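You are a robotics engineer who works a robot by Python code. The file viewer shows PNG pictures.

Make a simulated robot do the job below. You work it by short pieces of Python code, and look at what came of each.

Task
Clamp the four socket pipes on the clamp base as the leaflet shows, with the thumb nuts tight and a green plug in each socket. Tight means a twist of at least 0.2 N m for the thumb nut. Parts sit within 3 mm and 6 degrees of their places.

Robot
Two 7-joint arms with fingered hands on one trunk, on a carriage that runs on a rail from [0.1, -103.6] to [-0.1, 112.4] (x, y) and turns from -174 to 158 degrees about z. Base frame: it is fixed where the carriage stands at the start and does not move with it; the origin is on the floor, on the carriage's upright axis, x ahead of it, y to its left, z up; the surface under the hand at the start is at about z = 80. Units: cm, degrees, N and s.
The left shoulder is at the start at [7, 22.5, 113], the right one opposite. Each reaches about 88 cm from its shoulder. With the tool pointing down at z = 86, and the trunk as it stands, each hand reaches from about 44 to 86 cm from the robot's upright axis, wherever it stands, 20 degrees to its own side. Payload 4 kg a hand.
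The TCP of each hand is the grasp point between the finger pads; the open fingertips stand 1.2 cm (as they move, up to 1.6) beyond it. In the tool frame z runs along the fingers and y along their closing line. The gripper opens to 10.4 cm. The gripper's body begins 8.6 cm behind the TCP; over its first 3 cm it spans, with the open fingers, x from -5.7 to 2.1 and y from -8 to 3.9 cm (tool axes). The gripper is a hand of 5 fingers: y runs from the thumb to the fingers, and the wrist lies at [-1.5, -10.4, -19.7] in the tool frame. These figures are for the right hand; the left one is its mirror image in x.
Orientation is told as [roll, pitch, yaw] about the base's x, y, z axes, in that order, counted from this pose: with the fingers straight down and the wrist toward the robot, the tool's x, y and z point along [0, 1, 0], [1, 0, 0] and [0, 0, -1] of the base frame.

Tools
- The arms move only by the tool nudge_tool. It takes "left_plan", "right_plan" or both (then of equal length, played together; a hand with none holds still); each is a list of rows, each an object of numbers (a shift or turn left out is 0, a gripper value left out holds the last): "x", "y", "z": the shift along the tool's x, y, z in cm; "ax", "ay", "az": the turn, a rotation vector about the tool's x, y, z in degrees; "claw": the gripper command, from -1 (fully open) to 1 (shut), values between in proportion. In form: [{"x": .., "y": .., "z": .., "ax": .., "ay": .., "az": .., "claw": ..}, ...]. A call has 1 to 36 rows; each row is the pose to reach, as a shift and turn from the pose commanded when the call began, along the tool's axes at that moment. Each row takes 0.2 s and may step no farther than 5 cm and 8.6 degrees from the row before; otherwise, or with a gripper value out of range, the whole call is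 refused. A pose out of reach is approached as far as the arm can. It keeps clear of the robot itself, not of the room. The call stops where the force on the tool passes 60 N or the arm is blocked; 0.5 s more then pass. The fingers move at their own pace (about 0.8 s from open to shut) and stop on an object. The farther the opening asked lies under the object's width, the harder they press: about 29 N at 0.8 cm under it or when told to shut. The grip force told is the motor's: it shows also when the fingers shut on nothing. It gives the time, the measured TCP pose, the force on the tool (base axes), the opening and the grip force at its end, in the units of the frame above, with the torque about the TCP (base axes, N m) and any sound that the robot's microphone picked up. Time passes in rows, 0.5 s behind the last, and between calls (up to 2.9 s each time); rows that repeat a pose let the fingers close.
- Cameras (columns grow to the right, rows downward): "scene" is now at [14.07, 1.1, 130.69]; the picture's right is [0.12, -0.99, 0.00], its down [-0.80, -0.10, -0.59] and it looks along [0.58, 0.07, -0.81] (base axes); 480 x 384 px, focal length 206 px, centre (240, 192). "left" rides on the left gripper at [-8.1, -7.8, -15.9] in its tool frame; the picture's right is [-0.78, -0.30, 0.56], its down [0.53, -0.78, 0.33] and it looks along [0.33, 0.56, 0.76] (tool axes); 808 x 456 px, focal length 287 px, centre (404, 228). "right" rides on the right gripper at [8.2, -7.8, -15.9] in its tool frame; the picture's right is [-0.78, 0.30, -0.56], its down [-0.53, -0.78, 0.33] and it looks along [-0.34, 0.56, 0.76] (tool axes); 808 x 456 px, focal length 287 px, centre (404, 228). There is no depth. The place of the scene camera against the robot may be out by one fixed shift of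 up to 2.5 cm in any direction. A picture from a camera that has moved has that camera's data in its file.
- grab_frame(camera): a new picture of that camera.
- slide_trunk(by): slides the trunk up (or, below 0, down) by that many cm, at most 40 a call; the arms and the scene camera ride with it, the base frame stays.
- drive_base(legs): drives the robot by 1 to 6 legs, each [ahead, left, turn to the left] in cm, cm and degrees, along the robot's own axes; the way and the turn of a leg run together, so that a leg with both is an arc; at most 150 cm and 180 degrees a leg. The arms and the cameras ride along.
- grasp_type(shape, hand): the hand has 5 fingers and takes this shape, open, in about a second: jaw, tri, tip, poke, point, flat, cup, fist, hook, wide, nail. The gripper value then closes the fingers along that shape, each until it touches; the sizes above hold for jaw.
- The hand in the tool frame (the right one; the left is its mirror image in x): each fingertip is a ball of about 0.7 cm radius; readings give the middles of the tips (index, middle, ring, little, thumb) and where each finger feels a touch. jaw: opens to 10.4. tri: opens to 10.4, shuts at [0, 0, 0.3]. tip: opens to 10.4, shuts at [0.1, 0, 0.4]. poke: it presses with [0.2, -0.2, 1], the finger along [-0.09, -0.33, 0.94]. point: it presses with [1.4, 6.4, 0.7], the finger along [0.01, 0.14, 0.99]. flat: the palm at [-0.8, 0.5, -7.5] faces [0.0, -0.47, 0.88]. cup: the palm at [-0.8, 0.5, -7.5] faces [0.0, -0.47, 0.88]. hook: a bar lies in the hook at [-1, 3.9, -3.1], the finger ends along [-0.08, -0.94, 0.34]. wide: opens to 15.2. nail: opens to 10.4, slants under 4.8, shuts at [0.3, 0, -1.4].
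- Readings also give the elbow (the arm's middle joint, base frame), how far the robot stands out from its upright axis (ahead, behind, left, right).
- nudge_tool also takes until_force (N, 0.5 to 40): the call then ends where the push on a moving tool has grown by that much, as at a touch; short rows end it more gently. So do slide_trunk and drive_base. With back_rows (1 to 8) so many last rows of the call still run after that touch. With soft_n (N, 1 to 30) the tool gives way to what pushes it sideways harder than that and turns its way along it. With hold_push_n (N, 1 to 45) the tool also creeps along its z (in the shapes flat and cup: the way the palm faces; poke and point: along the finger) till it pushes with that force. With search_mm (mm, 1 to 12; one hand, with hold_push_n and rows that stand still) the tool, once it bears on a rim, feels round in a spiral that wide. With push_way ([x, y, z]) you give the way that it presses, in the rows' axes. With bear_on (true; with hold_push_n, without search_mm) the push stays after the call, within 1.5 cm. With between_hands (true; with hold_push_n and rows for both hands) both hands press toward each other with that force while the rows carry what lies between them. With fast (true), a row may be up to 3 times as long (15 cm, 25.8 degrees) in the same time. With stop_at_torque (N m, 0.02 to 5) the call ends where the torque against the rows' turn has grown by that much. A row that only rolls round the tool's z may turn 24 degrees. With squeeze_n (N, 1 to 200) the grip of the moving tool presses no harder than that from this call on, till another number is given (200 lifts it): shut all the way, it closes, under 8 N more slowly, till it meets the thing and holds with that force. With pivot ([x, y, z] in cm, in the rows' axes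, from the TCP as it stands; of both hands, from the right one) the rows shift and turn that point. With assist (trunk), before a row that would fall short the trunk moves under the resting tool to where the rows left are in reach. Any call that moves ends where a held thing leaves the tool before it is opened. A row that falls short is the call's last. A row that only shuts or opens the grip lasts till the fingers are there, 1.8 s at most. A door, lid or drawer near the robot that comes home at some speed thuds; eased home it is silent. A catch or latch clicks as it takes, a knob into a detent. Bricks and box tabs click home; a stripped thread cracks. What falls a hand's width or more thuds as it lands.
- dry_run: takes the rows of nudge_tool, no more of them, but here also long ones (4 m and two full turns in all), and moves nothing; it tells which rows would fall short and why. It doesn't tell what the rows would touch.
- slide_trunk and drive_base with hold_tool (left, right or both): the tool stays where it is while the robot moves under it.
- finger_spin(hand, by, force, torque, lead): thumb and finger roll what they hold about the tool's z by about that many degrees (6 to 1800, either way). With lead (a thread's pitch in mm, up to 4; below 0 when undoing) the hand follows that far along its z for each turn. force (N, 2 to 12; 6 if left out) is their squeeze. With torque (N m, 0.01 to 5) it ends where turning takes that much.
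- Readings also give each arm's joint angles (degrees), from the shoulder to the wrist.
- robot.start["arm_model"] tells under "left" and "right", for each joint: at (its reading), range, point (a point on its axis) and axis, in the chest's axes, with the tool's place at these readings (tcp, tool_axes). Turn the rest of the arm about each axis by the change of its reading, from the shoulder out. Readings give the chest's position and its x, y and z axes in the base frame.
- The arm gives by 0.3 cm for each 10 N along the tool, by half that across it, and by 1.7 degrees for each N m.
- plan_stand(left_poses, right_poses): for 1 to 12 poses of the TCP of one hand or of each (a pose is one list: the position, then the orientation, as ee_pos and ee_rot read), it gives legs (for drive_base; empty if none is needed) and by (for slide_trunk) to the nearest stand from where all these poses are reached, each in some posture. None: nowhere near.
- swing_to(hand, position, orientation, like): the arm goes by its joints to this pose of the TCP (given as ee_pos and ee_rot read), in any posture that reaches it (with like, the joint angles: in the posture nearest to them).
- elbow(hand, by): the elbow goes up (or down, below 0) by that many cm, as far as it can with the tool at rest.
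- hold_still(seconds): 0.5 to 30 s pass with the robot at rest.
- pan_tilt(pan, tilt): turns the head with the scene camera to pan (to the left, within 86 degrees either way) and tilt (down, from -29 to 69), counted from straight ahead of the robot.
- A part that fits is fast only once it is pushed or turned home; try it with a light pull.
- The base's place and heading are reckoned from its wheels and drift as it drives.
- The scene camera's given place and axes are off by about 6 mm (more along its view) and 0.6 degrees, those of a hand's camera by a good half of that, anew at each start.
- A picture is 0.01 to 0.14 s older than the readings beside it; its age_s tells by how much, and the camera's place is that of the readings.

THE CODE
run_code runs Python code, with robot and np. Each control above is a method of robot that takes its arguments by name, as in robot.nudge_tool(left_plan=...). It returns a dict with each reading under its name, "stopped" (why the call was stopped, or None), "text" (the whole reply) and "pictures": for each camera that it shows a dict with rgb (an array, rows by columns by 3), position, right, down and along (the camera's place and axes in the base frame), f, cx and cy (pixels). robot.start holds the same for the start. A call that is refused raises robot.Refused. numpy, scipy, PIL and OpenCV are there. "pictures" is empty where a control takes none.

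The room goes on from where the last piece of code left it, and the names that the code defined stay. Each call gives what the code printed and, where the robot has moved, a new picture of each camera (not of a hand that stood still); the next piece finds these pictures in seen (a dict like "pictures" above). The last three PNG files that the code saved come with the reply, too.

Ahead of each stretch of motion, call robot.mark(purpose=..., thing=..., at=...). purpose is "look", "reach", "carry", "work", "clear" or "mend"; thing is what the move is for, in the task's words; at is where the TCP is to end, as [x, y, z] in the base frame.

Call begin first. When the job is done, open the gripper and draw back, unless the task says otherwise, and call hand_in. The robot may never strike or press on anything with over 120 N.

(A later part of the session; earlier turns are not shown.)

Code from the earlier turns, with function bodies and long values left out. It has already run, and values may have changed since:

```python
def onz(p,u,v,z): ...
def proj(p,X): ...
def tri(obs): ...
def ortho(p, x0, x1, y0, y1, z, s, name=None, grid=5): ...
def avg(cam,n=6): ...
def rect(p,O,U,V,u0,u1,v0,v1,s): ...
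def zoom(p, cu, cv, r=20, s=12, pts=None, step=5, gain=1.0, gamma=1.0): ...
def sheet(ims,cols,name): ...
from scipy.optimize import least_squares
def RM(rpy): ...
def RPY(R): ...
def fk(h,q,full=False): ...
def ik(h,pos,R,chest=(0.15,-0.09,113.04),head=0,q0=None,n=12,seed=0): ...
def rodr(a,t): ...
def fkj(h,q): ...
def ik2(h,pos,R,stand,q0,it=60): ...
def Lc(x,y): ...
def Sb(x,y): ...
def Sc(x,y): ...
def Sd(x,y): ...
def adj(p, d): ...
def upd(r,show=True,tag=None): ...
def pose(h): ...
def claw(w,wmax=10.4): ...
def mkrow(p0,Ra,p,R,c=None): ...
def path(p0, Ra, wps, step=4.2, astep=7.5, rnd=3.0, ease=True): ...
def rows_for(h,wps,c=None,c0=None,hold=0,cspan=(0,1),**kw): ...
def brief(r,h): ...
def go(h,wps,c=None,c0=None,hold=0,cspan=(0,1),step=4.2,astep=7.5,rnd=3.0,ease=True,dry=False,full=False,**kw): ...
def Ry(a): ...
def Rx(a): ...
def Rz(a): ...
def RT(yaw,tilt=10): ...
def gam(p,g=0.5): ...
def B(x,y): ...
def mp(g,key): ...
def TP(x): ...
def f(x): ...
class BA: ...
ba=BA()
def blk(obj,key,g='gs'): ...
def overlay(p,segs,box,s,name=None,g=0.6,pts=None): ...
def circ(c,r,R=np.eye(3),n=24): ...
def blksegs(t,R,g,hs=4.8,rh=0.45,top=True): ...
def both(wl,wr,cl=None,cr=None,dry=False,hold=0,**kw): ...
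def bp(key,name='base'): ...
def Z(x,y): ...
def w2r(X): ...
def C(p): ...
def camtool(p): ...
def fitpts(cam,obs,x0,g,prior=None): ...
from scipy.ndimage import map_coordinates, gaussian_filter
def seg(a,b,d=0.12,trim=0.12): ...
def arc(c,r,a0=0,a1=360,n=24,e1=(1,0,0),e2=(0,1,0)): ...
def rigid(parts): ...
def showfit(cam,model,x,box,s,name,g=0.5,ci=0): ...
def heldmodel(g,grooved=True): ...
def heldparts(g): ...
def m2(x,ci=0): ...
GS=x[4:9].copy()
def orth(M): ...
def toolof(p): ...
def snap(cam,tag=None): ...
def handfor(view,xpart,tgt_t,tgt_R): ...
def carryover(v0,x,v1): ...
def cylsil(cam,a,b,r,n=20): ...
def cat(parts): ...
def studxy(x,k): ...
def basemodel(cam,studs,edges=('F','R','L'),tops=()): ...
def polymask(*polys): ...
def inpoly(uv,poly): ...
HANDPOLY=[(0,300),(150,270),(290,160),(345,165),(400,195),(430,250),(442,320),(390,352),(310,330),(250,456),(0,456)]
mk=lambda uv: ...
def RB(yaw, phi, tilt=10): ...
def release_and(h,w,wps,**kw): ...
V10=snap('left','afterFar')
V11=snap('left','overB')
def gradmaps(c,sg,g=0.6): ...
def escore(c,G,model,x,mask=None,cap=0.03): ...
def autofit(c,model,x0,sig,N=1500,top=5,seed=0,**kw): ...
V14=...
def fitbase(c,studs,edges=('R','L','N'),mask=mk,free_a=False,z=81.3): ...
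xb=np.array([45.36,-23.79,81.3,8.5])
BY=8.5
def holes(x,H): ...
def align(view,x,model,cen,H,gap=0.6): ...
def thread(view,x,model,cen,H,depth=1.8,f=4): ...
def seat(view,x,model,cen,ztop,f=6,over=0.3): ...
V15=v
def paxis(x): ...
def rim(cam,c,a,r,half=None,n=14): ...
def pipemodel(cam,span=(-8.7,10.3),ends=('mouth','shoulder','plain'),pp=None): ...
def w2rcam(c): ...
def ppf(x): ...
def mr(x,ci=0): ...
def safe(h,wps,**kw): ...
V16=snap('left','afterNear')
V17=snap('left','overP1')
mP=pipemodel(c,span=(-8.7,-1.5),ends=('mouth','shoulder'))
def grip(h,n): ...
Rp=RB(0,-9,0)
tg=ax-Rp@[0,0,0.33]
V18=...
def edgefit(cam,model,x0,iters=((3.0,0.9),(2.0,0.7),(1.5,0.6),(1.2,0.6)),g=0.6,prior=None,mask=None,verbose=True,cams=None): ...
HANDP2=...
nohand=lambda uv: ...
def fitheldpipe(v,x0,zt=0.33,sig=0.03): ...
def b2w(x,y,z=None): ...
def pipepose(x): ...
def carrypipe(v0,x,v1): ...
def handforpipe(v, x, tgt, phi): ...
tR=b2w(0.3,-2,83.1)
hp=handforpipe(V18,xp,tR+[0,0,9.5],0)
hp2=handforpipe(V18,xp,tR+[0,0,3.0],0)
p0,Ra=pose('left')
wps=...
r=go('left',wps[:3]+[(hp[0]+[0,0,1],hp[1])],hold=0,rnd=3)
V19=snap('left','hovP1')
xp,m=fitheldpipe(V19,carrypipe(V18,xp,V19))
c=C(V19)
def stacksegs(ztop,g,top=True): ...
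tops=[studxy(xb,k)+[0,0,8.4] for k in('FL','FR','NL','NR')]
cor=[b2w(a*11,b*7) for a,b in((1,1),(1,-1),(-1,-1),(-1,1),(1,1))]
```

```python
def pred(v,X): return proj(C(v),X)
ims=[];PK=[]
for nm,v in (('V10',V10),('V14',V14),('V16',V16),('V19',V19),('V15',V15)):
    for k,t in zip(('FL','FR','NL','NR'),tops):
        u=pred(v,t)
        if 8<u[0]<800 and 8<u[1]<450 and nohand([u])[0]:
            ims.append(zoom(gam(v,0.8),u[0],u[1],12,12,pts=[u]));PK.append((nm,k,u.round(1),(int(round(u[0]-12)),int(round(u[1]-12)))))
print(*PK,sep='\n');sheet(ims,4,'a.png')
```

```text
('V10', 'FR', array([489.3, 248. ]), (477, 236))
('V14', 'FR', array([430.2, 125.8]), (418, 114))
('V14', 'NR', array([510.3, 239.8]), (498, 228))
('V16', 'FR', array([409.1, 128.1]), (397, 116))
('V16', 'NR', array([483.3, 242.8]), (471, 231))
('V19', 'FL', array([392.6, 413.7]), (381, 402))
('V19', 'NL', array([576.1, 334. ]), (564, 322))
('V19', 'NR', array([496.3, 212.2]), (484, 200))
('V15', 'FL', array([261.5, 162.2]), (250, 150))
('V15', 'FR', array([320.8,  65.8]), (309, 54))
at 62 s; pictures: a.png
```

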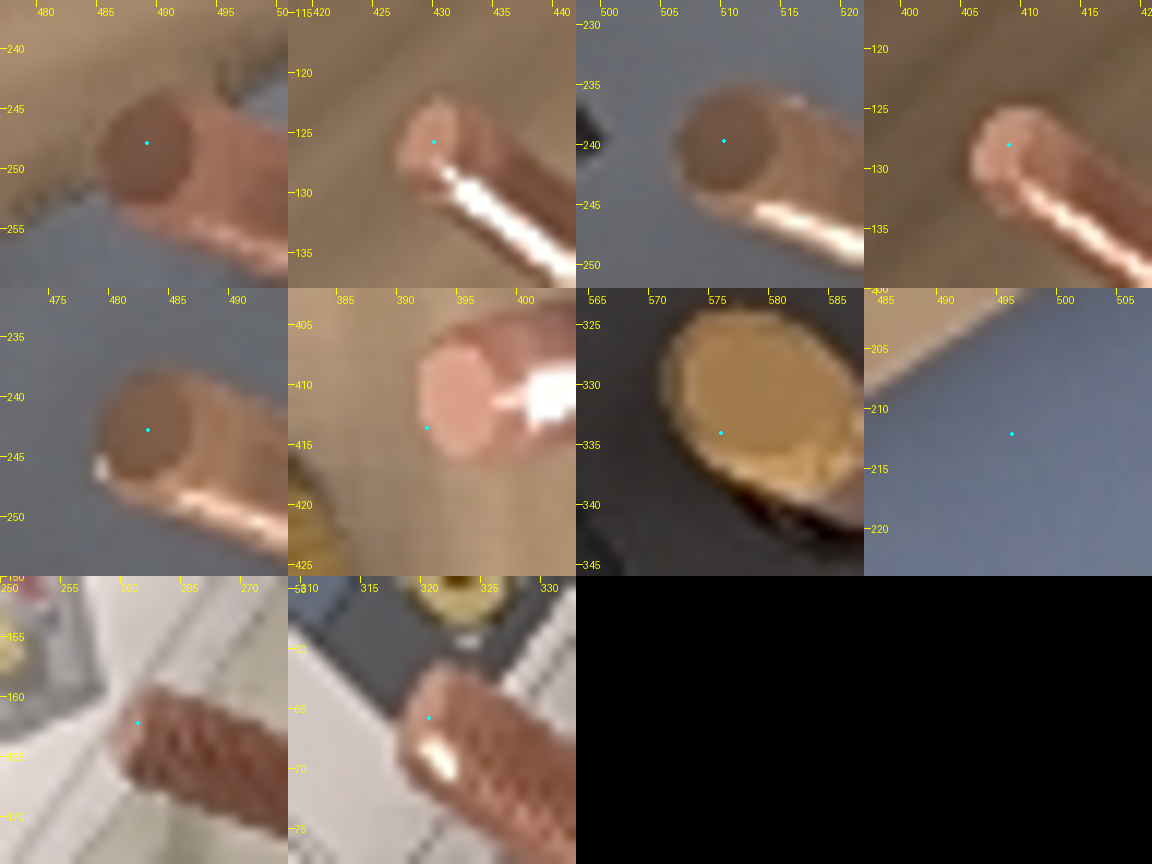

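```python
for nm,v in (('V10',V10),('V14',V14),('V16',V16),('V19',V19),('V15',V15),('V17',V17),('V11',V11)): ba.view(nm,v,'L','dr1')
for nm,k,uv in [('V10','FR',(489.1,248.7)),('V14','FR',(429.8,125.7)),('V14','NR',(510.5,239.7)),('V16','FR',(408.5,128.5)),('V16','NR',(483.3,242.7)),('V19','FL',(395.1,411.5)),('V19','NL',(578.7,330.3)),('V15','FL',(260.7,162.7)),('V15','FR',(320.2,64.9))]: ba.add(nm,bp('t'+k),uv,0.3,k)
ba.add('V19',bp('cFL'),(370+225/4.5,190+1107/4.5),0.7,'cFL');ba.add('V19',bp('cNL'),(370+1306/4.5,190+688/4.5),0.7,'cNL')
ba.pt('r1f','V17',(637.1,292.2),0.4);ba.pt('y2f','V17',(542.9,330.7),0.4)
def Z2(x,y): return (380+x/6,190+y/6)
for k,uv in {'-E-t':Z2(767,221),'-E+t':Z2(899,416),'-O-t':Z2(576,359),'-O+t':Z2(692,548),'-I-t':Z2(419,467),'-I+t':Z2(524,651),'+I-t':Z2(349,518),'+I+t':Z2(443,706),'+O-t':Z2(218,614),'-E+b':Z2(944,421),'-H0t':Z2(732,381)}.items(): ba.add('V11',blk('sB',k),uv,0.4,'B'+k)
ba.extra.append(lambda P:np.array([(P['hs'][0]-4.8)/0.01,(P['gb'][2]-7)/0.02]))
ba.solve();ba.show('m_L','m_R','dr1','base','gb','hs','sA','matFR','nut2')
print({k:ba.P[k].round(2) for k in ba.P if k.startswith('n_')})
xb=np.r_[w2r(ba.P['base'][:3]),ba.P['base'][3]-ba.P['dr1'][2]];print(xb)
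```

```text
rms 0.3
m_L [-0.23  0.29 -0.12 -0.26  0.25  0.6 ] +- [0.09 0.05 0.08 0.07 0.08 0.06]
m_R [ 0.16  0.04 -0.07  0.04 -0.1   0.21] +- [0.12 0.12 0.12 0.13 0.13 0.11]
dr1 [0.   0.03 0.03] +- [0.05 0.08 0.07]
base [ 45.19 -23.75  81.28   8.55] +- [0.07 0.05 0.13 0.12]
gb [10.93  6.93  6.97  8.45] +- [0.03 0.02 0.01 0.06]
hs [4.8] +- [0.01]
sA [ 43.16  50.46  81.69   0.02  -0.02 109.42] +- [0.04 0.05 0.11 0.1  0.1  0.16]
matFR [72.69 -4.05 80.77] +- [0.08 0.06 0.14]
nut2 [58.49 -9.24 81.49] +- [0.06 0.05 0.13]
{'n_S': array([ 0.  , -0.  ,  0.  ,  0.  ,  0.02, -0.03]), 'n_L': array([-0.01, -0.01, -0.01,  0.02, -0.01,  0.  ]), 'n_R': array([-0.  , -0.  ,  0.  ,  0.01, -0.02,  0.  ]), 'n_V1': array([-0.  , -0.  ,  0.  , -0.01, -0.01,  0.01]), 'n_S0': array([-0.  ,  0.  , -0.  ,  0.  , -0.02,  0.02]), 'n_V2': array([ 0.02,  0.  ,  0.01, -0.01,  0.03, -0.02]), 'n_V3': array([ 0., -0.,  0.,  0.,  0., -0.]), 'n_V4': array([-0.  ,  0.02,  0.  , -0.05, -0.03, -0.01]), 'n_V4r': array([ 0.01,  0.  , -0.  , -0.01,  0.01,  0.01]), 'n_V5': array([-0.05, -0.02,  0.02,  0.05, -0.08, -0.03]), 'n_V10': array([ 0.02,  0.01, -0.01, -0.01,  0.04,  0.  ]), 'n_V14': array([ 0.01,  0.  , -0.  , -0.01,  0.03,  0.  ]), 'n_V16': array([ 0.02,  0.  , -0.01,  0.02,  0.04,  0.02]), 'n_V19': array([-0.01,  0.01, -0.  , -0.  ,  0.  ,  0.02]), 'n_V15': array([-0.  ,  0.01,  0.01, -0.03, -0.01,  0.01]), 'n_V17': array([ 0.01,  0.  , -0.01, -0.01,  0.01,  0.  ]), 'n_V11': array([-0.01, -0.01, -0.01,  0.02, -0.02,  0.01])}
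[ 45.17916251 -23.8002395   81.2752894    8.52884828]
at 62 s; pictures: none, as the robot has not moved
```

```python
BY=xb[3];xb[2]=81.28;NEARc=b2w(-7,0)[:2];FARc=b2w(7,0)[:2];ZT=89.72
def w2b(p): return (np.array(p[:3])-xb[:3])@Rz(xb[3])
xp,m=fitheldpipe(V19,xp)
tR=b2w(0.3,-2,83.1)
hp=handforpipe(V19,xp,tR+[0,0,1.8],0)
r=go('left',[(hp[0]+[0,0,5],hp[1]),hp],step=2.5,hold=1)
V20=snap('left');xp,m=fitheldpipe(V20,carrypipe(V19,xp,V20));print('pipe in base',w2b(xp).round(2))
c=C(V20)
overlay(c,stacksegs(83.0,GS),(370,130,700,456),4,'a.png',g=0.5,pts=m(xp)[0]);
```

```text
edgefit [ 45.72 -25.47  93.68   8.01  -1.2 ] +- [0.01 0.01 0.02 0.08 0.17] n [103] med 0.26
t 63.1 stopped None | pos [45.48, -25.9, 85.36] rot [0.7, -0.3, -81.3] F [-0.1, 0.1, -0.9] T [-0.02, 0.03, 0.0] w 1.62 g 19.8 q [92.1, 21.6, -105.9, 99.9, 70.3, -41.0, 30.0]
   > left_touch: [[-0.83, 1.05, 0.33], [0.82, 1.07, 0.35], -, -, [-0.03, -1.33, 0.28]]
   > left joints allow a turn about the tool's z of: [170.0, -160.0]
edgefit [ 45.9  -25.78  85.03   8.51   0.48] +- [0.01 0.01 0.02 0.08 0.18] n [103] med 0.19
pipe in base [ 0.42 -2.07  3.75]
at 63 s; pictures: scene, left, a.png
```

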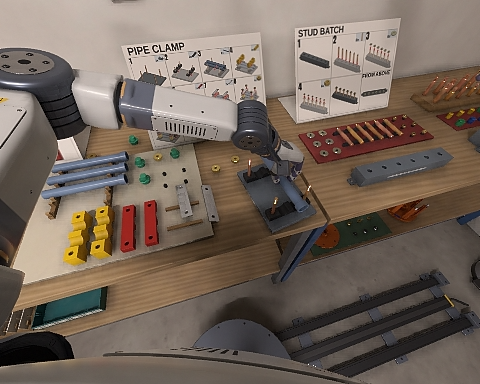

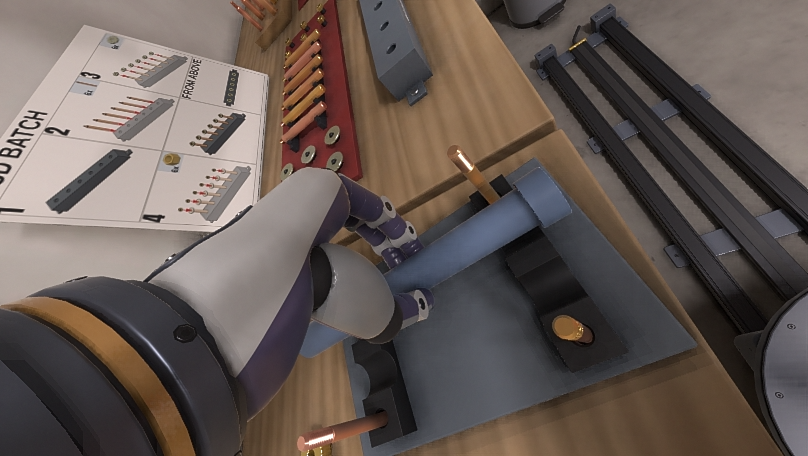

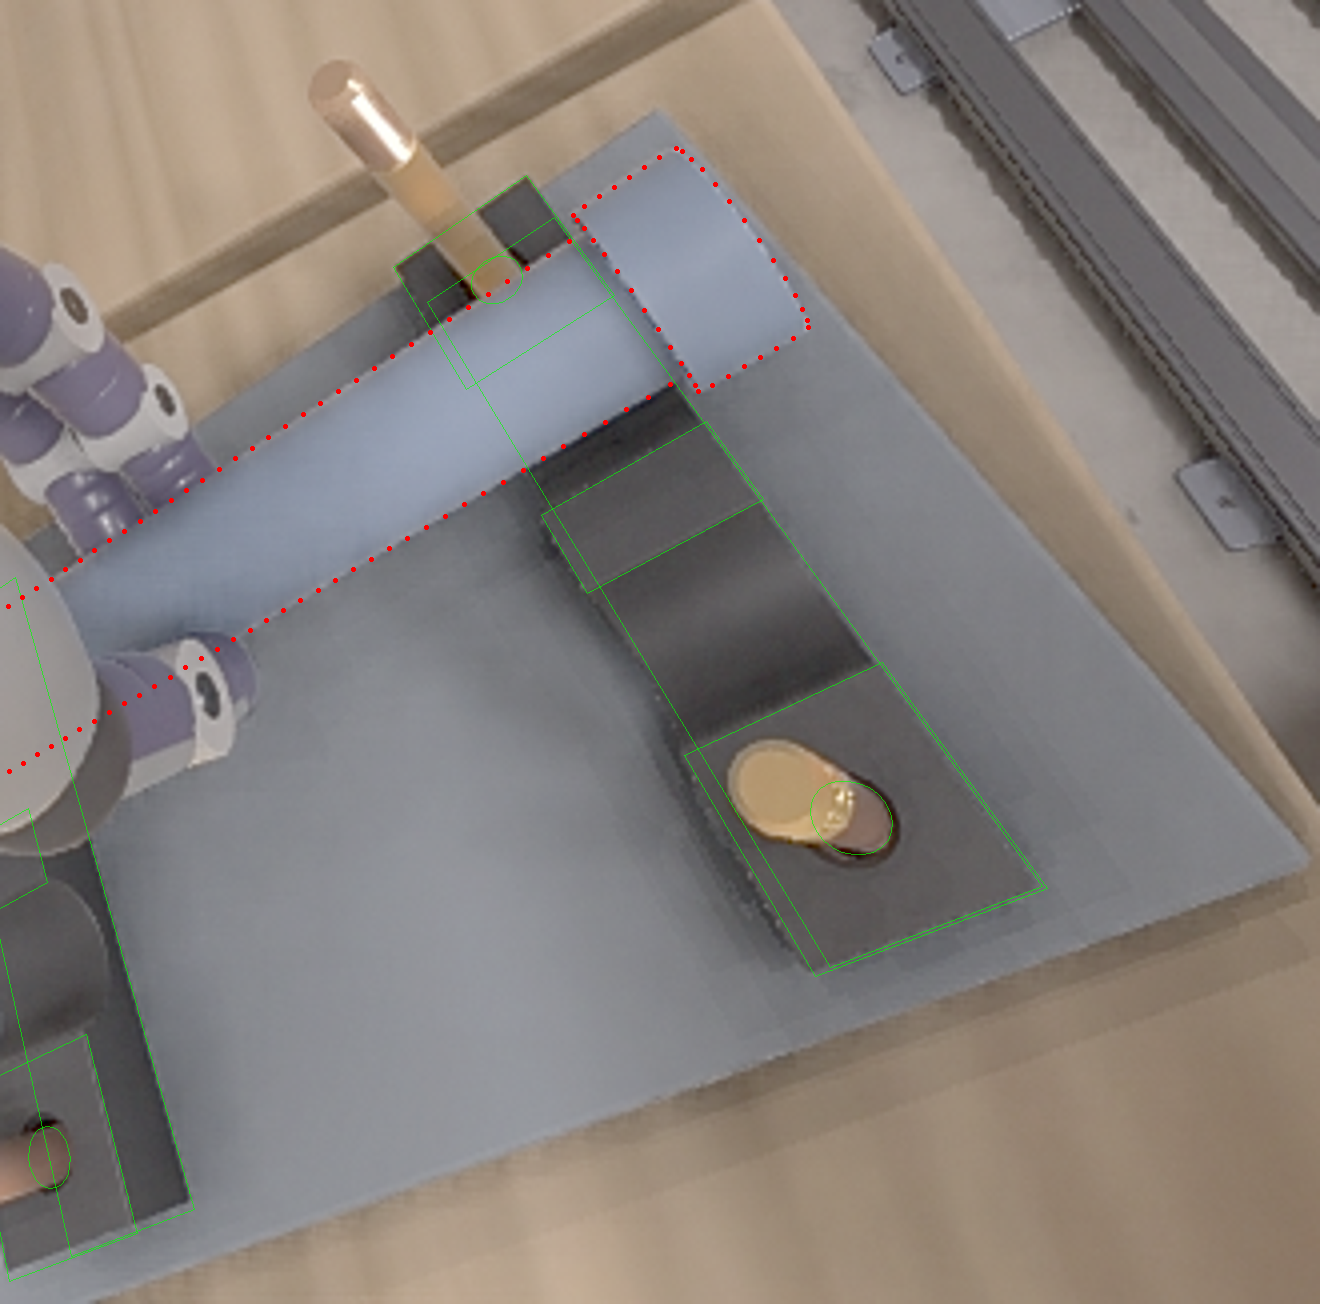

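```python
tR=b2w(0.28,-2,83.1)
h1=handforpipe(V20,xp,tR+[0,0,1.4],0);h2=handforpipe(V20,xp,tR+[0,0,-0.35],0)
r=go('left',[h1,h2],step=0.4,ease=False,rnd=0.05,until_force=4)
V21=snap('left');xp,m=fitheldpipe(V21,carrypipe(V20,xp,V21));print('pipe in base',w2b(xp).round(2))
```

```text
t 65.0 stopped stopped in row 6 (left hand): the force on the tool changed by as much as was asked; the commanded pose now lies on the row's line, as far along as the tool got | pos [45.36, -25.95, 83.39] rot [0.4, 0.0, -81.4] F [1.0, 0.6, -0.8] T [0.01, -0.02, 0.03] w 1.58 g 20.1 q [89.9, 21.3, -106.3, 99.1, 68.5, -40.2, 30.4]
   > left_touch: [[-0.8, 1.08, 0.44], [0.78, 1.1, 0.38], -, -, [0.02, -1.32, 0.35]]
   > left joints allow a turn about the tool's z of: [170.0, -160.0]
   > stopped in row 6 (left hand): the force on the tool changed by as much as was asked; the commanded pose now lies on the row's line, as far along as the tool got
edgefit [ 45.7  -25.76  83.34   8.91   0.17] +- [0.01 0.01 0.02 0.08 0.17] n [94] med 0.12
pipe in base [ 0.23 -2.02  2.06]
at 65 s; pictures: scene, left
```

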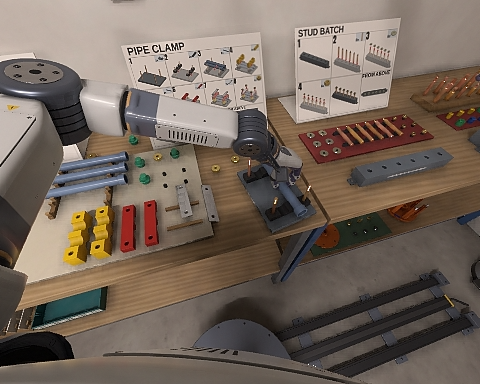

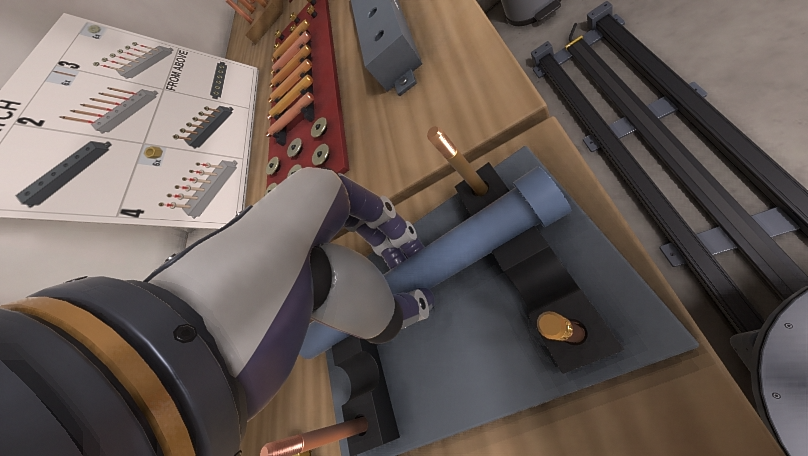

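```python
p0,Ra=pose('left')
robot.mark(purpose='clear',thing='socket pipe',at=list(p0+[0,0,9]))
r=release_and('left',3.4,[(p0+[0,0,9],Ra)],step=3)
V22=snap('left','afterP1');c=C(V22)
def fitlying(v,x0,mask=nohand,span=(-8.7,10.3),zsig=0.05):
    c=C(v);m=pipemodel(c,span=span);z0=x0[2]
    x=edgefit(c,m,x0,mask=mask,prior=lambda x:np.array([(x[2]-z0)/zsig,x[4]/0.2]));return x,m
xq,m=fitlying(V22,np.r_[tR,BY,0]);print('pipe in base',w2b(xq).round(2))
i1=showfit(c,m,xq,(380,150,640,400),3,None,g=0.6)
Rp=RB(0,-12,0)
wps=[((50,-8,95),RM((0,0,-55))),((59,21,93),RB(-5,-10,0)),((59.3,27,87),Rp)]
safe('left',wps)
robot.mark(purpose='reach',thing='socket pipe',at=[59.85,27,83.5])
r=go('left',wps,hold=1)
V23=snap('left','overP2')
xp,m=fitlying(V23,np.array([59.9,27.4,83.2,90,0]))
i2=showfit(C(V23),m,xp,(320,130,580,380),3,None,g=0.8);sheet([i1,i2],2,'a.png')
```

```text
t 67.3 stopped None | pos [45.49, -25.84, 92.61] rot [0.4, 0.1, -81.3] F [0.2, -0.2, -0.5] T [0.04, -0.01, 0.0] w 3.55 g 0.1 q [97.8, 22.9, -100.7, 101.4, 79.7, -46.9, 26.3]
   > left joints allow a turn about the tool's z of: [170.0, -170.0]
edgefit [ 45.75 -25.74  83.17   8.9    0.02] +- [0.01 0.01 0.03 0.07 0.17] n [135] med 0.17
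pipe in base [ 0.27 -2.    1.89]
t 70.9 stopped None | pos [59.3, 27.06, 87.09] rot [0.1, -11.8, -0.5] F [0.3, -0.1, 0.3] T [0.03, 0.0, -0.03] w 3.55 g 0.0 q [98.0, 102.7, -113.9, 127.6, 32.5, -52.1, 69.7]
   > left joints allow a turn about the tool's z of: [30.0, -110.0]
edgefit [59.86 27.42 83.24 89.93  0.02] +- [0.02 0.01 0.02 0.11 0.15] n [113] med 0.3
at 71 s; pictures: scene, left, a.png
```

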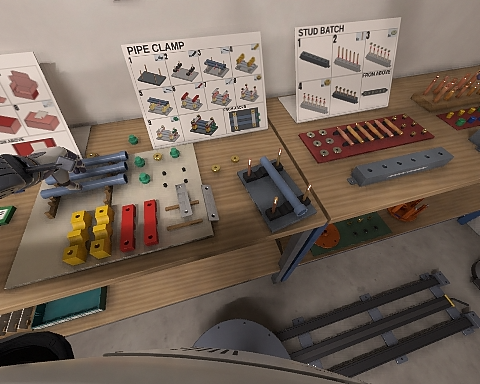

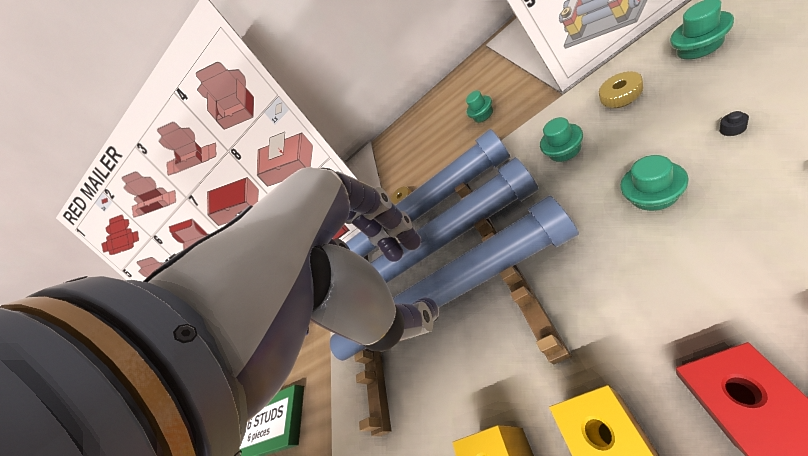

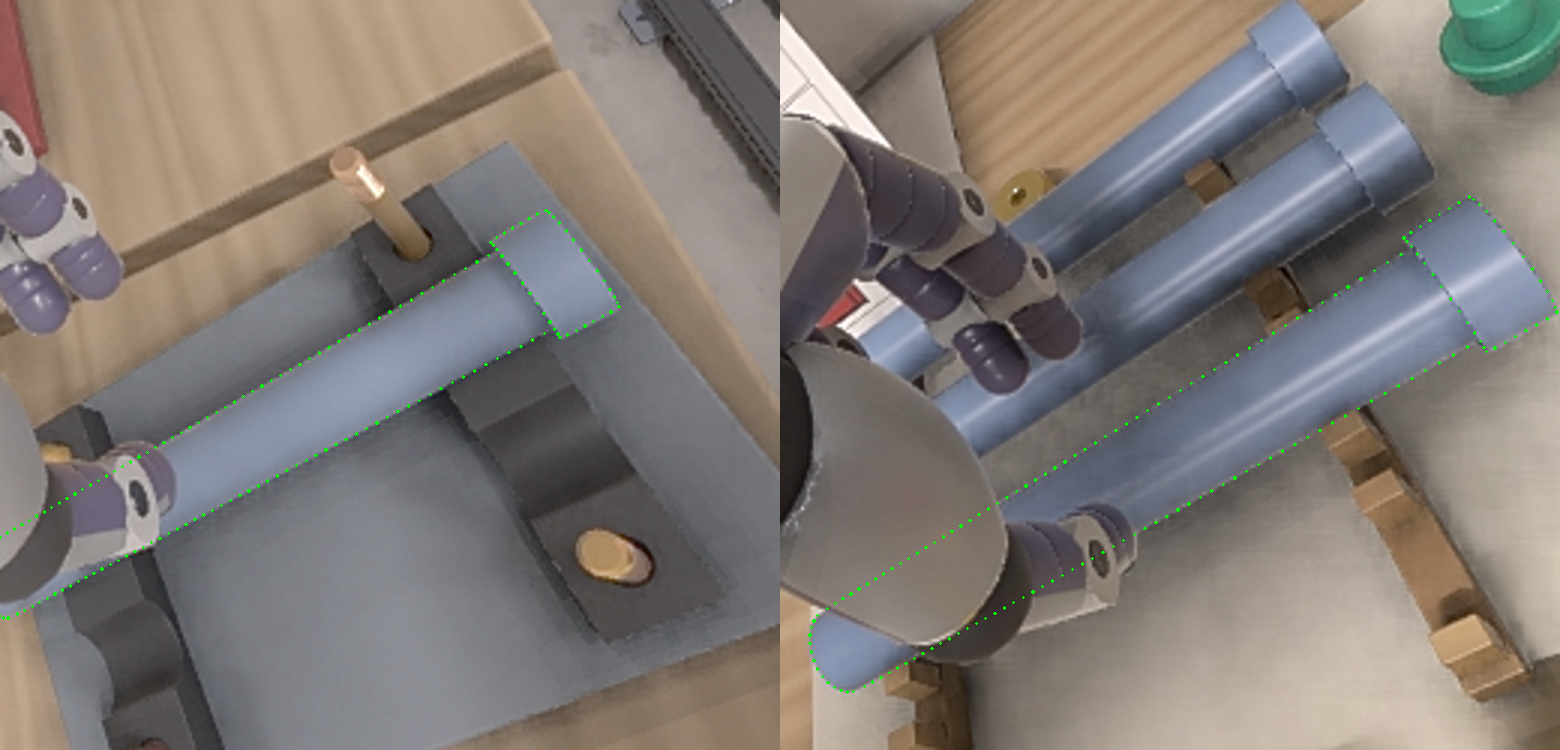

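```python
def pickpipe(xp,phi=-12):
    Rp=RB(0,phi,0);ax=np.array([xp[0],xp[1]-0.35,xp[2]]);tg=ax-Rp@[0,-0.03,0.36]
    go('left',[(tg-Rp@[0,0,1.5],Rp)],step=2)
    r=go('left',[(tg,Rp)],step=0.5,ease=False,until_force=5)
    if r['stopped'] is not None: return None,None
    grip('left',20);v=snap('left');x,m=fitheldpipe(v,xp);return v,x
V24,xp2=pickpipe(xp)
if V24 is not None:
    tL=b2w(0.28,2,83.12)
    hp=handforpipe(V24,xp2,tL+[0,0,3],16);print(hp[0],RPY(hp[1]))
    p0,Ra=pose('left')
    wps=[(p0+[-0.8,0,7],Ra),((57,14,94),RB(-25,-12,0)),((47.5,-14,94.5),RB(-78,-14,0)),(hp[0]+[0,0,7],hp[1]),hp]
    safe('left',wps,rnd=2.5)
```

```text
t 71.8 stopped None | pos [59.53, 27.05, 84.94] rot [0.2, -11.9, 0.1] F [0.4, -0.2, 0.6] T [-0.02, 0.03, -0.01] w 3.55 g 0.0 q [96.5, 101.1, -116.8, 126.2, 27.6, -50.4, 74.6]
   > left joints allow a turn about the tool's z of: [30.0, -110.0]
t 72.8 stopped None | pos [59.7, 27.07, 83.72] rot [0.2, -11.8, 0.1] F [-0.1, 0.4, -0.1] T [-0.01, 0.01, 0.02] w 3.55 g 0.0 q [95.6, 99.8, -118.5, 124.8, 24.9, -49.0, 77.5]
   > left joints allow a turn about the tool's z of: [30.0, -110.0]
t 74.4 stopped None | pos [59.77, 27.0, 83.69] rot [0.2, -11.8, 0.1] F [0.3, 0.6, 0.1] T [-0.01, 0.01, -0.02] w 1.86 g 20.2 q [95.5, 99.7, -118.6, 124.9, 24.7, -48.9, 77.6]
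   > left_mean force: [-0.04, -0.02, 0.49]
   > left_touch: [[-0.78, 1.17, 0.44], [0.89, 1.22, 0.35], -, -, [-0.03, -1.15, 0.28]]
   > left joints allow a turn about the tool's z of: [30.0, -110.0]
tips [[-0.72, 1.66, 0.41], [0.91, 1.58, 0.41], [2.52, -0.75, -6.01], [3.64, -0.72, -6.71], [0.02, -1.57, 0.14]]
edgefit [59.72 27.43 83.29 90.45  0.39] +- [0.02 0.01 0.02 0.15 0.21] n [92] med 0.26
[ 44.78014785 -21.77656263  86.48915643] [ -0.15476437 -16.07528147 -81.76029842]
at 74 s; pictures: scene, left
```

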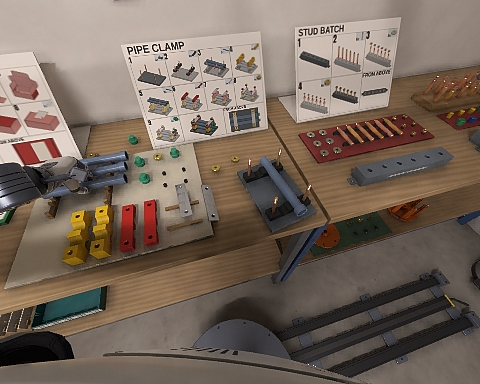

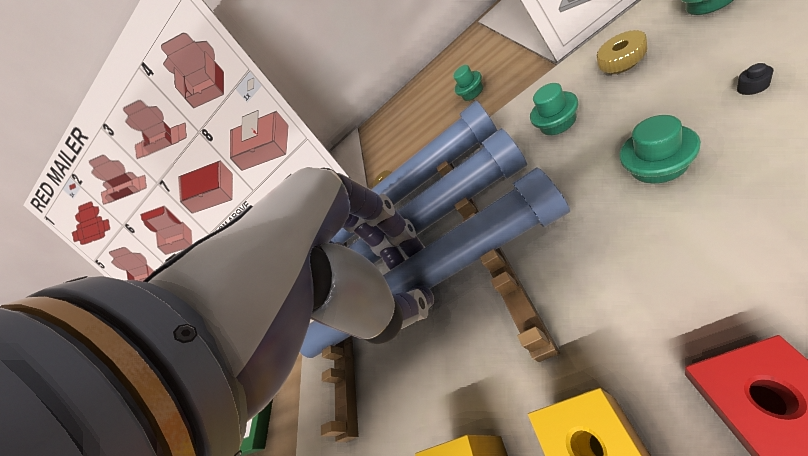

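```python
def carrypipe_to(v,x,t,phi,lift):
    hp=handforpipe(v,x,t+[0,0,2.2],phi);p0,Ra=pose('left')
    top=max(94.0,hp[0][2]+7)
    wps=[(p0+lift,Ra),((min(p0[0]-3,60),14,94),RB(-25,-phi*0.7,0)),((47.5,-14,94.5),RB(-78,-phi*0.9,0)),(np.r_[hp[0][:2],top-0.5],hp[1]),hp]
    safe('left',wps,rnd=2.5)
    robot.mark(purpose='carry',thing='socket pipe',at=list(t+[0,0,0.3]))
    go('left',wps,rnd=2.5,hold=1)
    v2=snap('left');x2,m=fitheldpipe(v2,carrypipe(v,x,v2));print('pipe in base',w2b(x2).round(2));return v2,x2,m
V25,xp2,m=carrypipe_to(V24,xp2,tL,16,[-0.8,0,7])
overlay(C(V25),stacksegs(83.0,GS),(370,130,700,456),3.5,'a.png',g=0.5,pts=m(xp2)[0]);
```

```text
t 78.4 stopped None | pos [44.89, -21.86, 85.93] rot [0.0, -16.5, -81.5] F [0.1, 0.0, -0.7] T [-0.01, 0.01, 0.01] w 1.78 g 19.7 q [84.5, 37.2, -103.8, 114.2, 43.8, -29.2, 43.7]
   > left_touch: [[-0.89, 1.16, 0.47], [1.02, 1.23, 0.44], -, -, [0.07, -1.22, 0.35]]
   > left joints allow a turn about the tool's z of: [10.0, -140.0]
edgefit [ 45.29 -21.68  85.69  10.25   4.  ] +- [0.01 0.02 0.03 0.29 0.34] n [91] med 0.26
pipe in base [0.42 2.08 4.41]
at 78 s; pictures: scene, left, a.png
```

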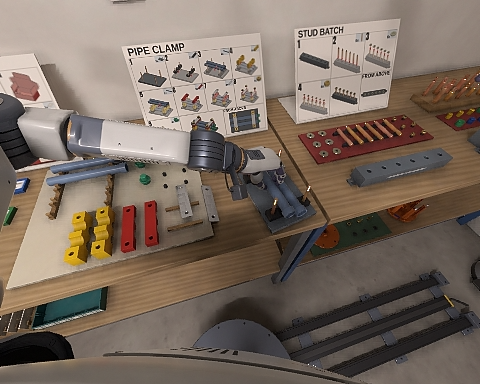

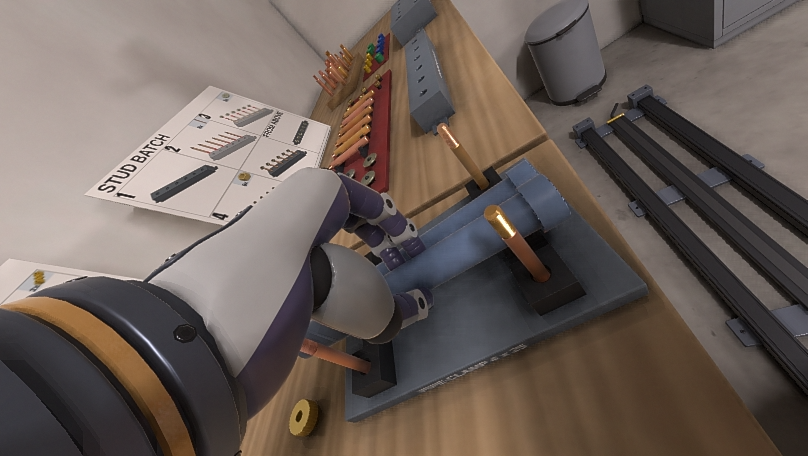

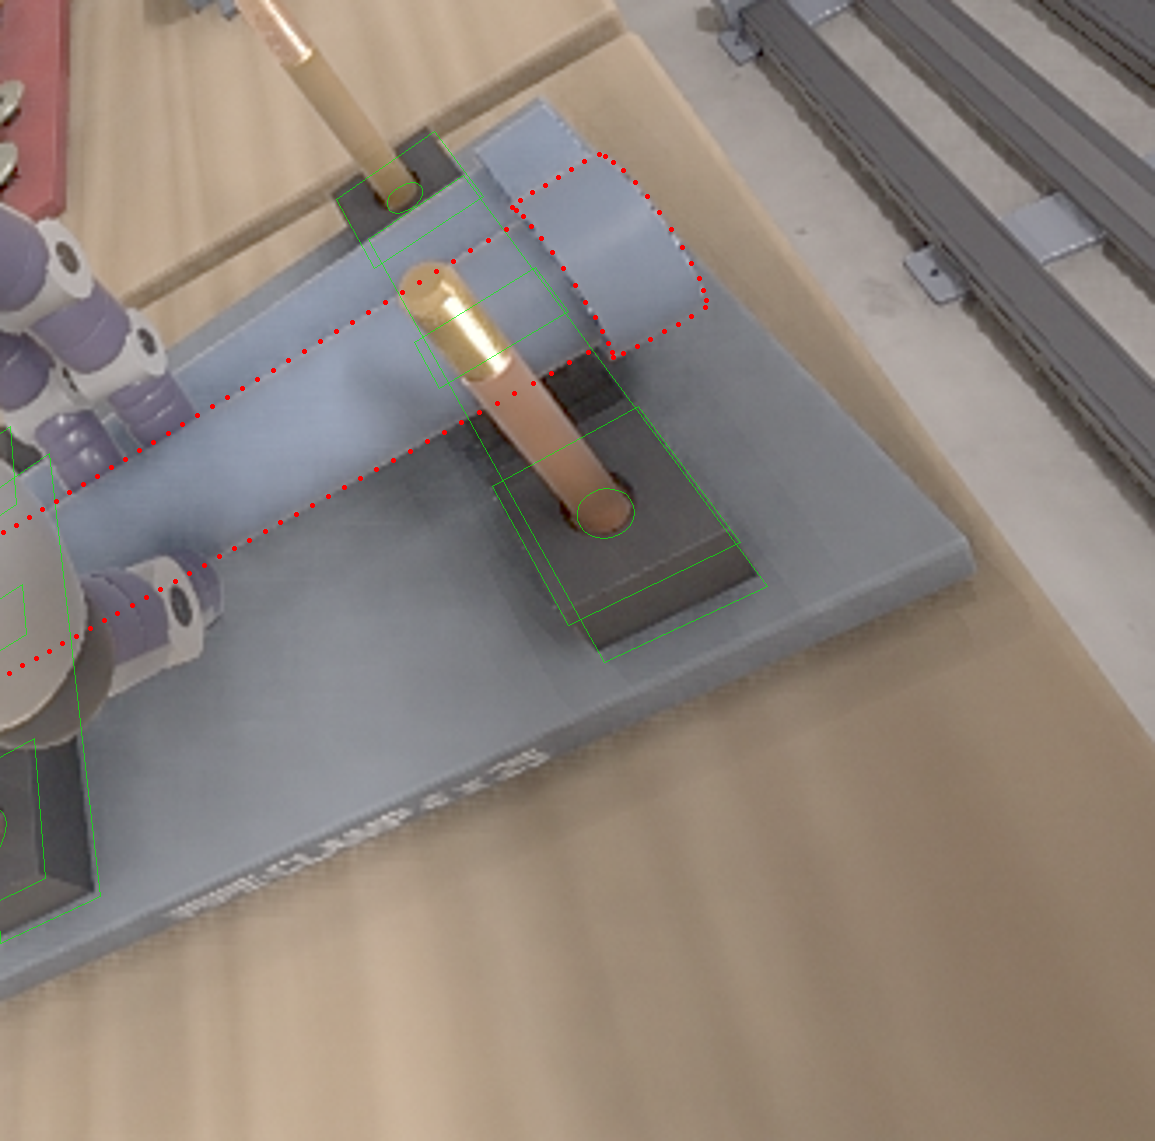

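```python
c=C(V25)
studmask=lambda uv:nohand(uv)&~inpoly(uv,[(480,200),(502,200),(555,275),(535,288)])&~inpoly(uv,[(298,335),(372,358),(370,378),(298,356)])
def fitheldpipe(v,x0,zt=0.33,sig=0.06,mask=nohand,ysig=0.8):
    c=C(v);p0,Ra=toolof(v);pc=p0+Ra@[0,-0.05,zt]
    def pr(x):
        a=paxis(x);d=x[:3]-pc;d=d-a*(d@a);return np.array([d@Ra[:,2]/sig,d@Ra[:,1]/0.1,np.degrees(a@Ra[:,1])/ysig])
    m=pipemodel(c,span=(-8.7,10.3))
    x=edgefit(c,m,x0,mask=mask,prior=pr,iters=((4,1.2),(3,0.9),(2,0.7),(1.5,0.6),(1.2,0.6)));return x,m
for zt in(0.2,0.45):
    x,m=fitheldpipe(V25,xp2,zt=zt,mask=studmask);print(w2b(x).round(2))
sheet([showfit(c,m,x,(470,140,600,270),6,None,g=0.8),showfit(c,m,x,(280,270,410,400),6,None,g=0.8)],2,'a.png')
```

```text
edgefit [ 45.28 -21.65  85.72  10.44   4.16] +- [0.01 0.04 0.04 0.33 0.38] n [82] med 0.25
[0.42 2.11 4.44]
edgefit [ 45.29 -21.82  85.51   9.49   2.96] +- [0.01 0.02 0.03 0.16 0.2 ] n [87] med 0.19
[0.41 1.94 4.23]
at 78 s; pictures: a.png
```

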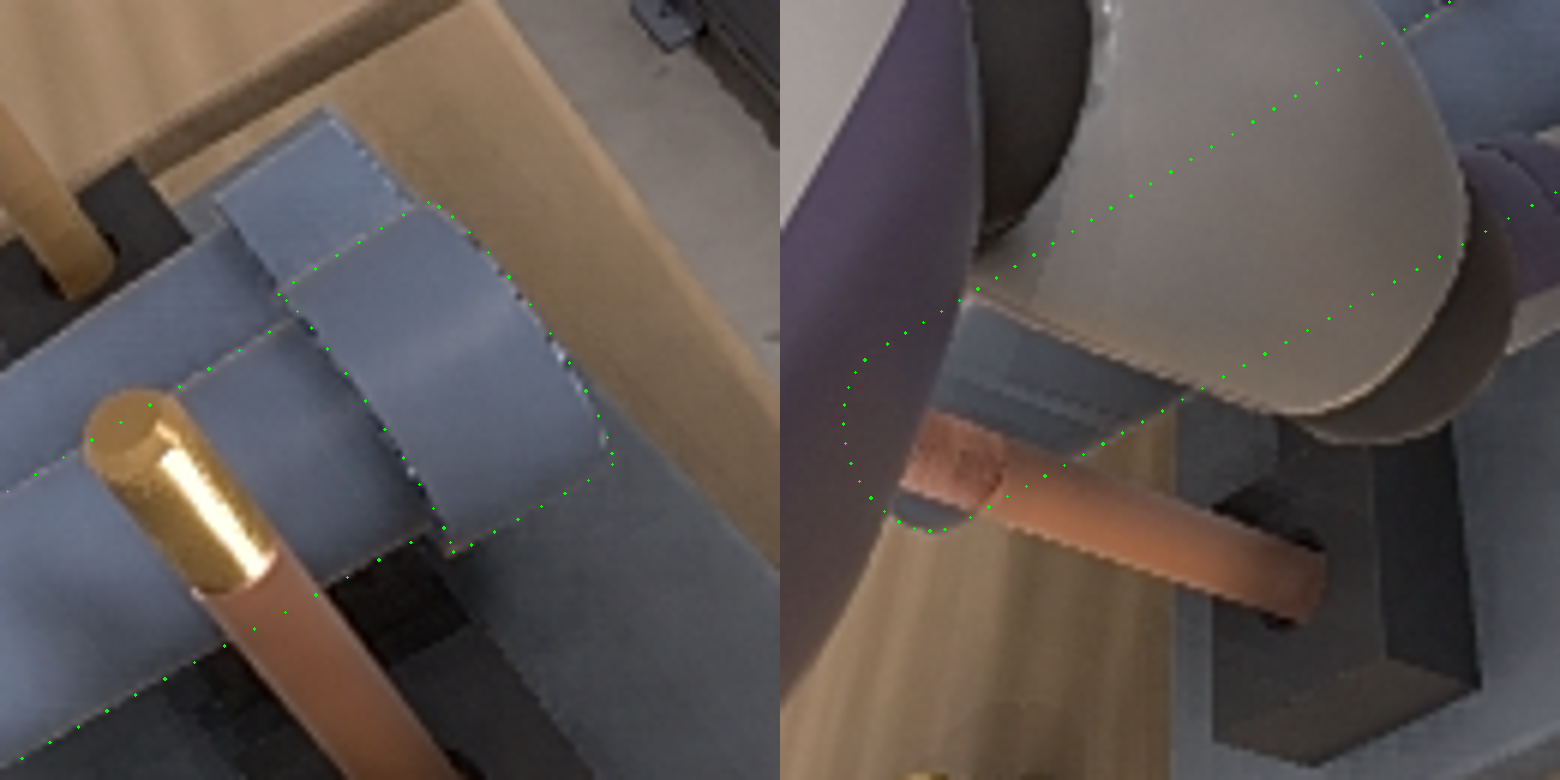

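```python
xp2=x
h1=handforpipe(V25,xp2,tL+[0,0,1.5],16);h2=handforpipe(V25,xp2,tL+[0,0,-0.3],16)
r=go('left',[h1,h2],step=0.4,astep=1.5,ease=False,rnd=0.05,until_force=4)
V26=snap('left');xp2,m=fitheldpipe(V26,carrypipe(V25,xp2,V26),zt=0.45);print('pipe in base',w2b(xp2).round(2))
showfit(C(V26),m,xp2,(280,110,660,420),3.5,'a.png',g=0.7);
```

```text
t 80.6 stopped stopped in row 7 (left hand): the force on the tool changed by as much as was asked; the commanded pose now lies on the row's line, as far along as the tool got | pos [44.91, -21.8, 83.86] rot [-2.9, -15.9, -82.1] F [0.2, -0.8, 1.0] T [0.01, 0.0, 0.0] w 1.79 g 19.5 q [83.8, 36.6, -106.3, 111.0, 47.9, -24.2, 40.3]
   > left_touch: [[-0.94, 1.19, 0.39], [0.82, 1.2, 0.43], -, -, [-0.03, -1.32, 0.26]]
   > left joints allow a turn about the tool's z of: [10.0, -150.0]
   > stopped in row 7 (left hand): the force on the tool changed by as much as was asked; the commanded pose now lies on the row's line, as far along as the tool got
edgefit [ 45.21 -21.84  83.33   8.45  -0.34] +- [0.01 0.02 0.03 0.16 0.2 ] n [89] med 0.19
pipe in base [0.32 1.94 2.05]
at 81 s; pictures: scene, left, a.png
```

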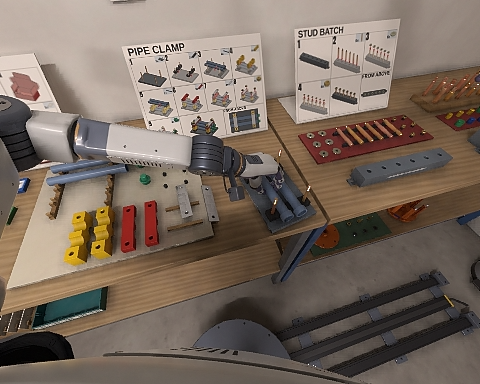

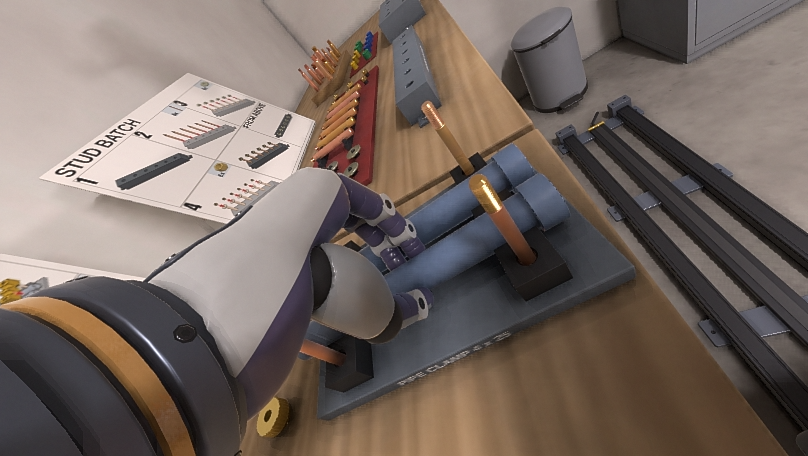

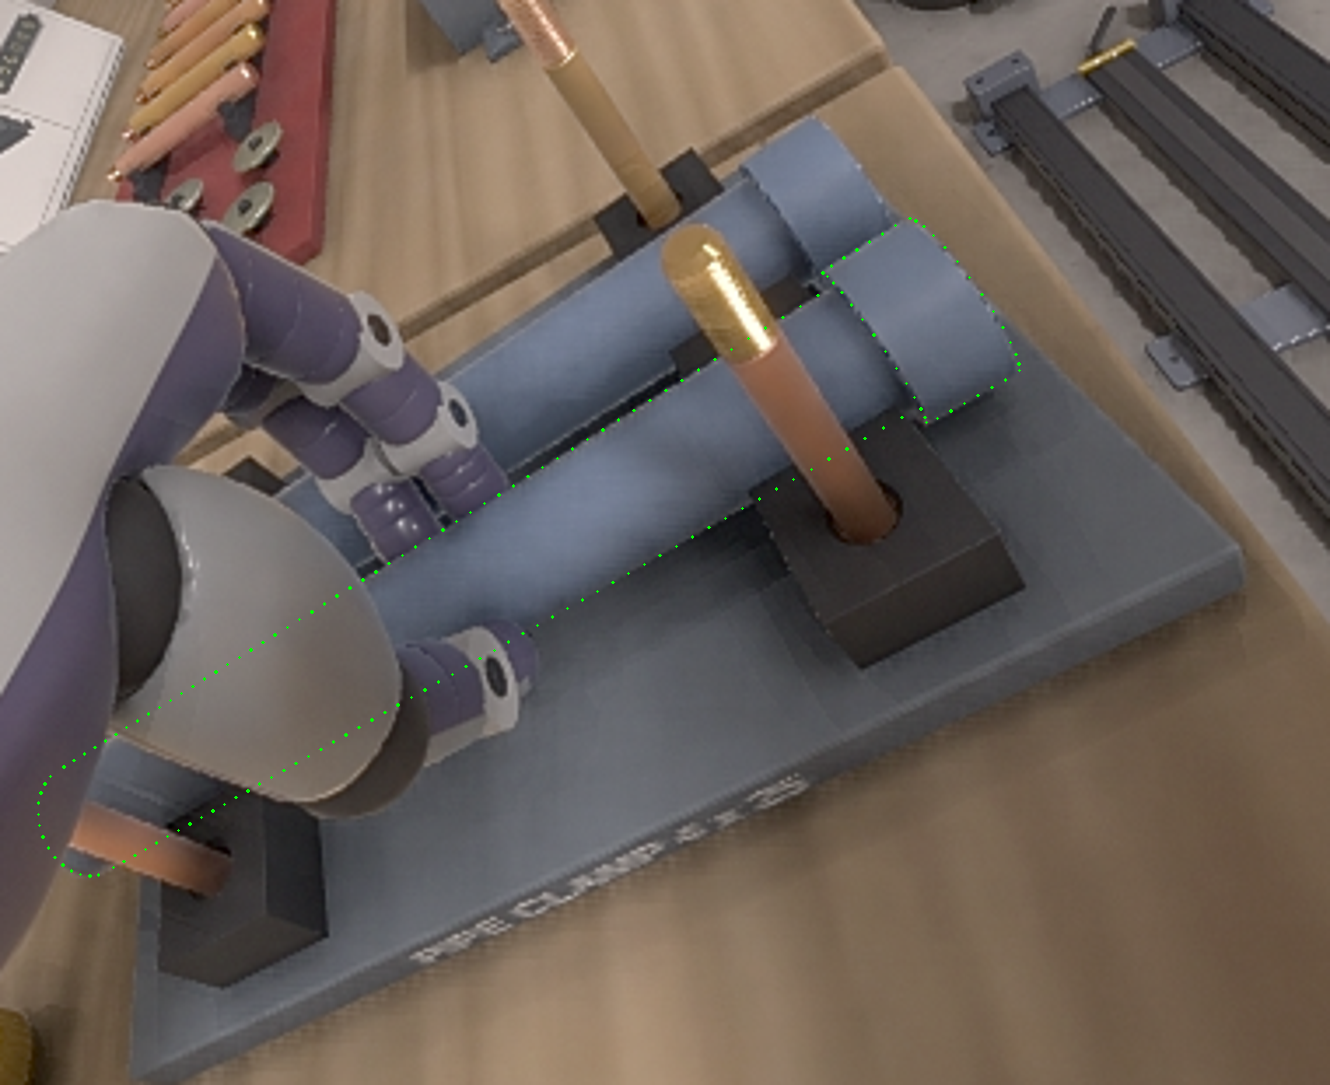

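```python
def sgn(a,b,n):
    a=np.array(a,float);b=np.array(b,float);s=np.linspace(0.08,0.92,n)[:,None];return a+s*(b-a),np.tile((b-a)/np.linalg.norm(b-a),(n,1))
def rect4(x0,x1,W,n=10): return [sgn((x0,-W,0),(x1,-W,0),n),sgn((x0,W,0),(x1,W,0),n),sgn((x0,-W,0),(x0,W,0),n),sgn((x1,-W,0),(x1,W,0),n)]
cL=w2rcam(ba.cam('L'));cs=[cL,C(V11),C(V17),w2rcam(ba.cam('V4'))]
def my(x,ci):
    Lh,Wh,go_,gi,H=x[4:9];out=[]
    for k in(0,1):
        parts=rect4(-Lh,-go_,Wh)+rect4(go_,Lh,Wh)+rect4(-gi,gi,Wh,6)
        if ci==1 and k==0: parts+=[sgn((go_,Wh,-H),(Lh,Wh,-H),10),sgn((-go_,Wh,-H),(-Lh,Wh,-H),10),sgn((Lh,Wh,0),(Lh,Wh,-H),10),sgn((-Lh,Wh,0),(-Lh,Wh,-H),10)]
        out.append(rigid(parts)(np.r_[x[0],x[1]-k*x[3],x[2],0,0,x[9]]))
    return cat(out)
xy=edgefit(None,my,[44.15,27.1,84.4,5.5,6.2,1.4,3.3,0.7,3.6,0],cams=cs[:3],mask=nohand)
def mr(x,ci):
    Lh,Wh=x[4:6];return cat([rigid(rect4(-Lh,Lh,Wh,16))(np.r_[x[0],x[1]-k*x[3],x[2],0,0,0]) for k in(0,1)])
xr=edgefit(None,mr,[44.15,16.15,82.55,5.5,6.2,1.4],cams=[cs[0],cs[2],cs[3]],mask=nohand)
sheet([showfit(cs[1],lambda x:my(x,1),xy,(390,0,560,170),4,None,g=.8),showfit(cs[0],lambda x:cat([my(xy,0),mr(xr,0)]),xy,(470,250,740,456),3,None,g=.8)],2,'a.png')
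```

```text
edgefit [44.2  27.15 84.44  5.49  6.2   1.39  3.29  0.72  3.56  0.03] +- [0.   0.01 0.01 0.01 0.   0.   0.   0.   0.02 0.05] n [208, 235, 115] med 0.17
edgefit [44.21 16.16 82.66  5.5   6.19  1.4 ] +- [0.   0.   0.01 0.01 0.   0.  ] n [119, 64, 99] med 0.16
at 81 s; pictures: a.png
```

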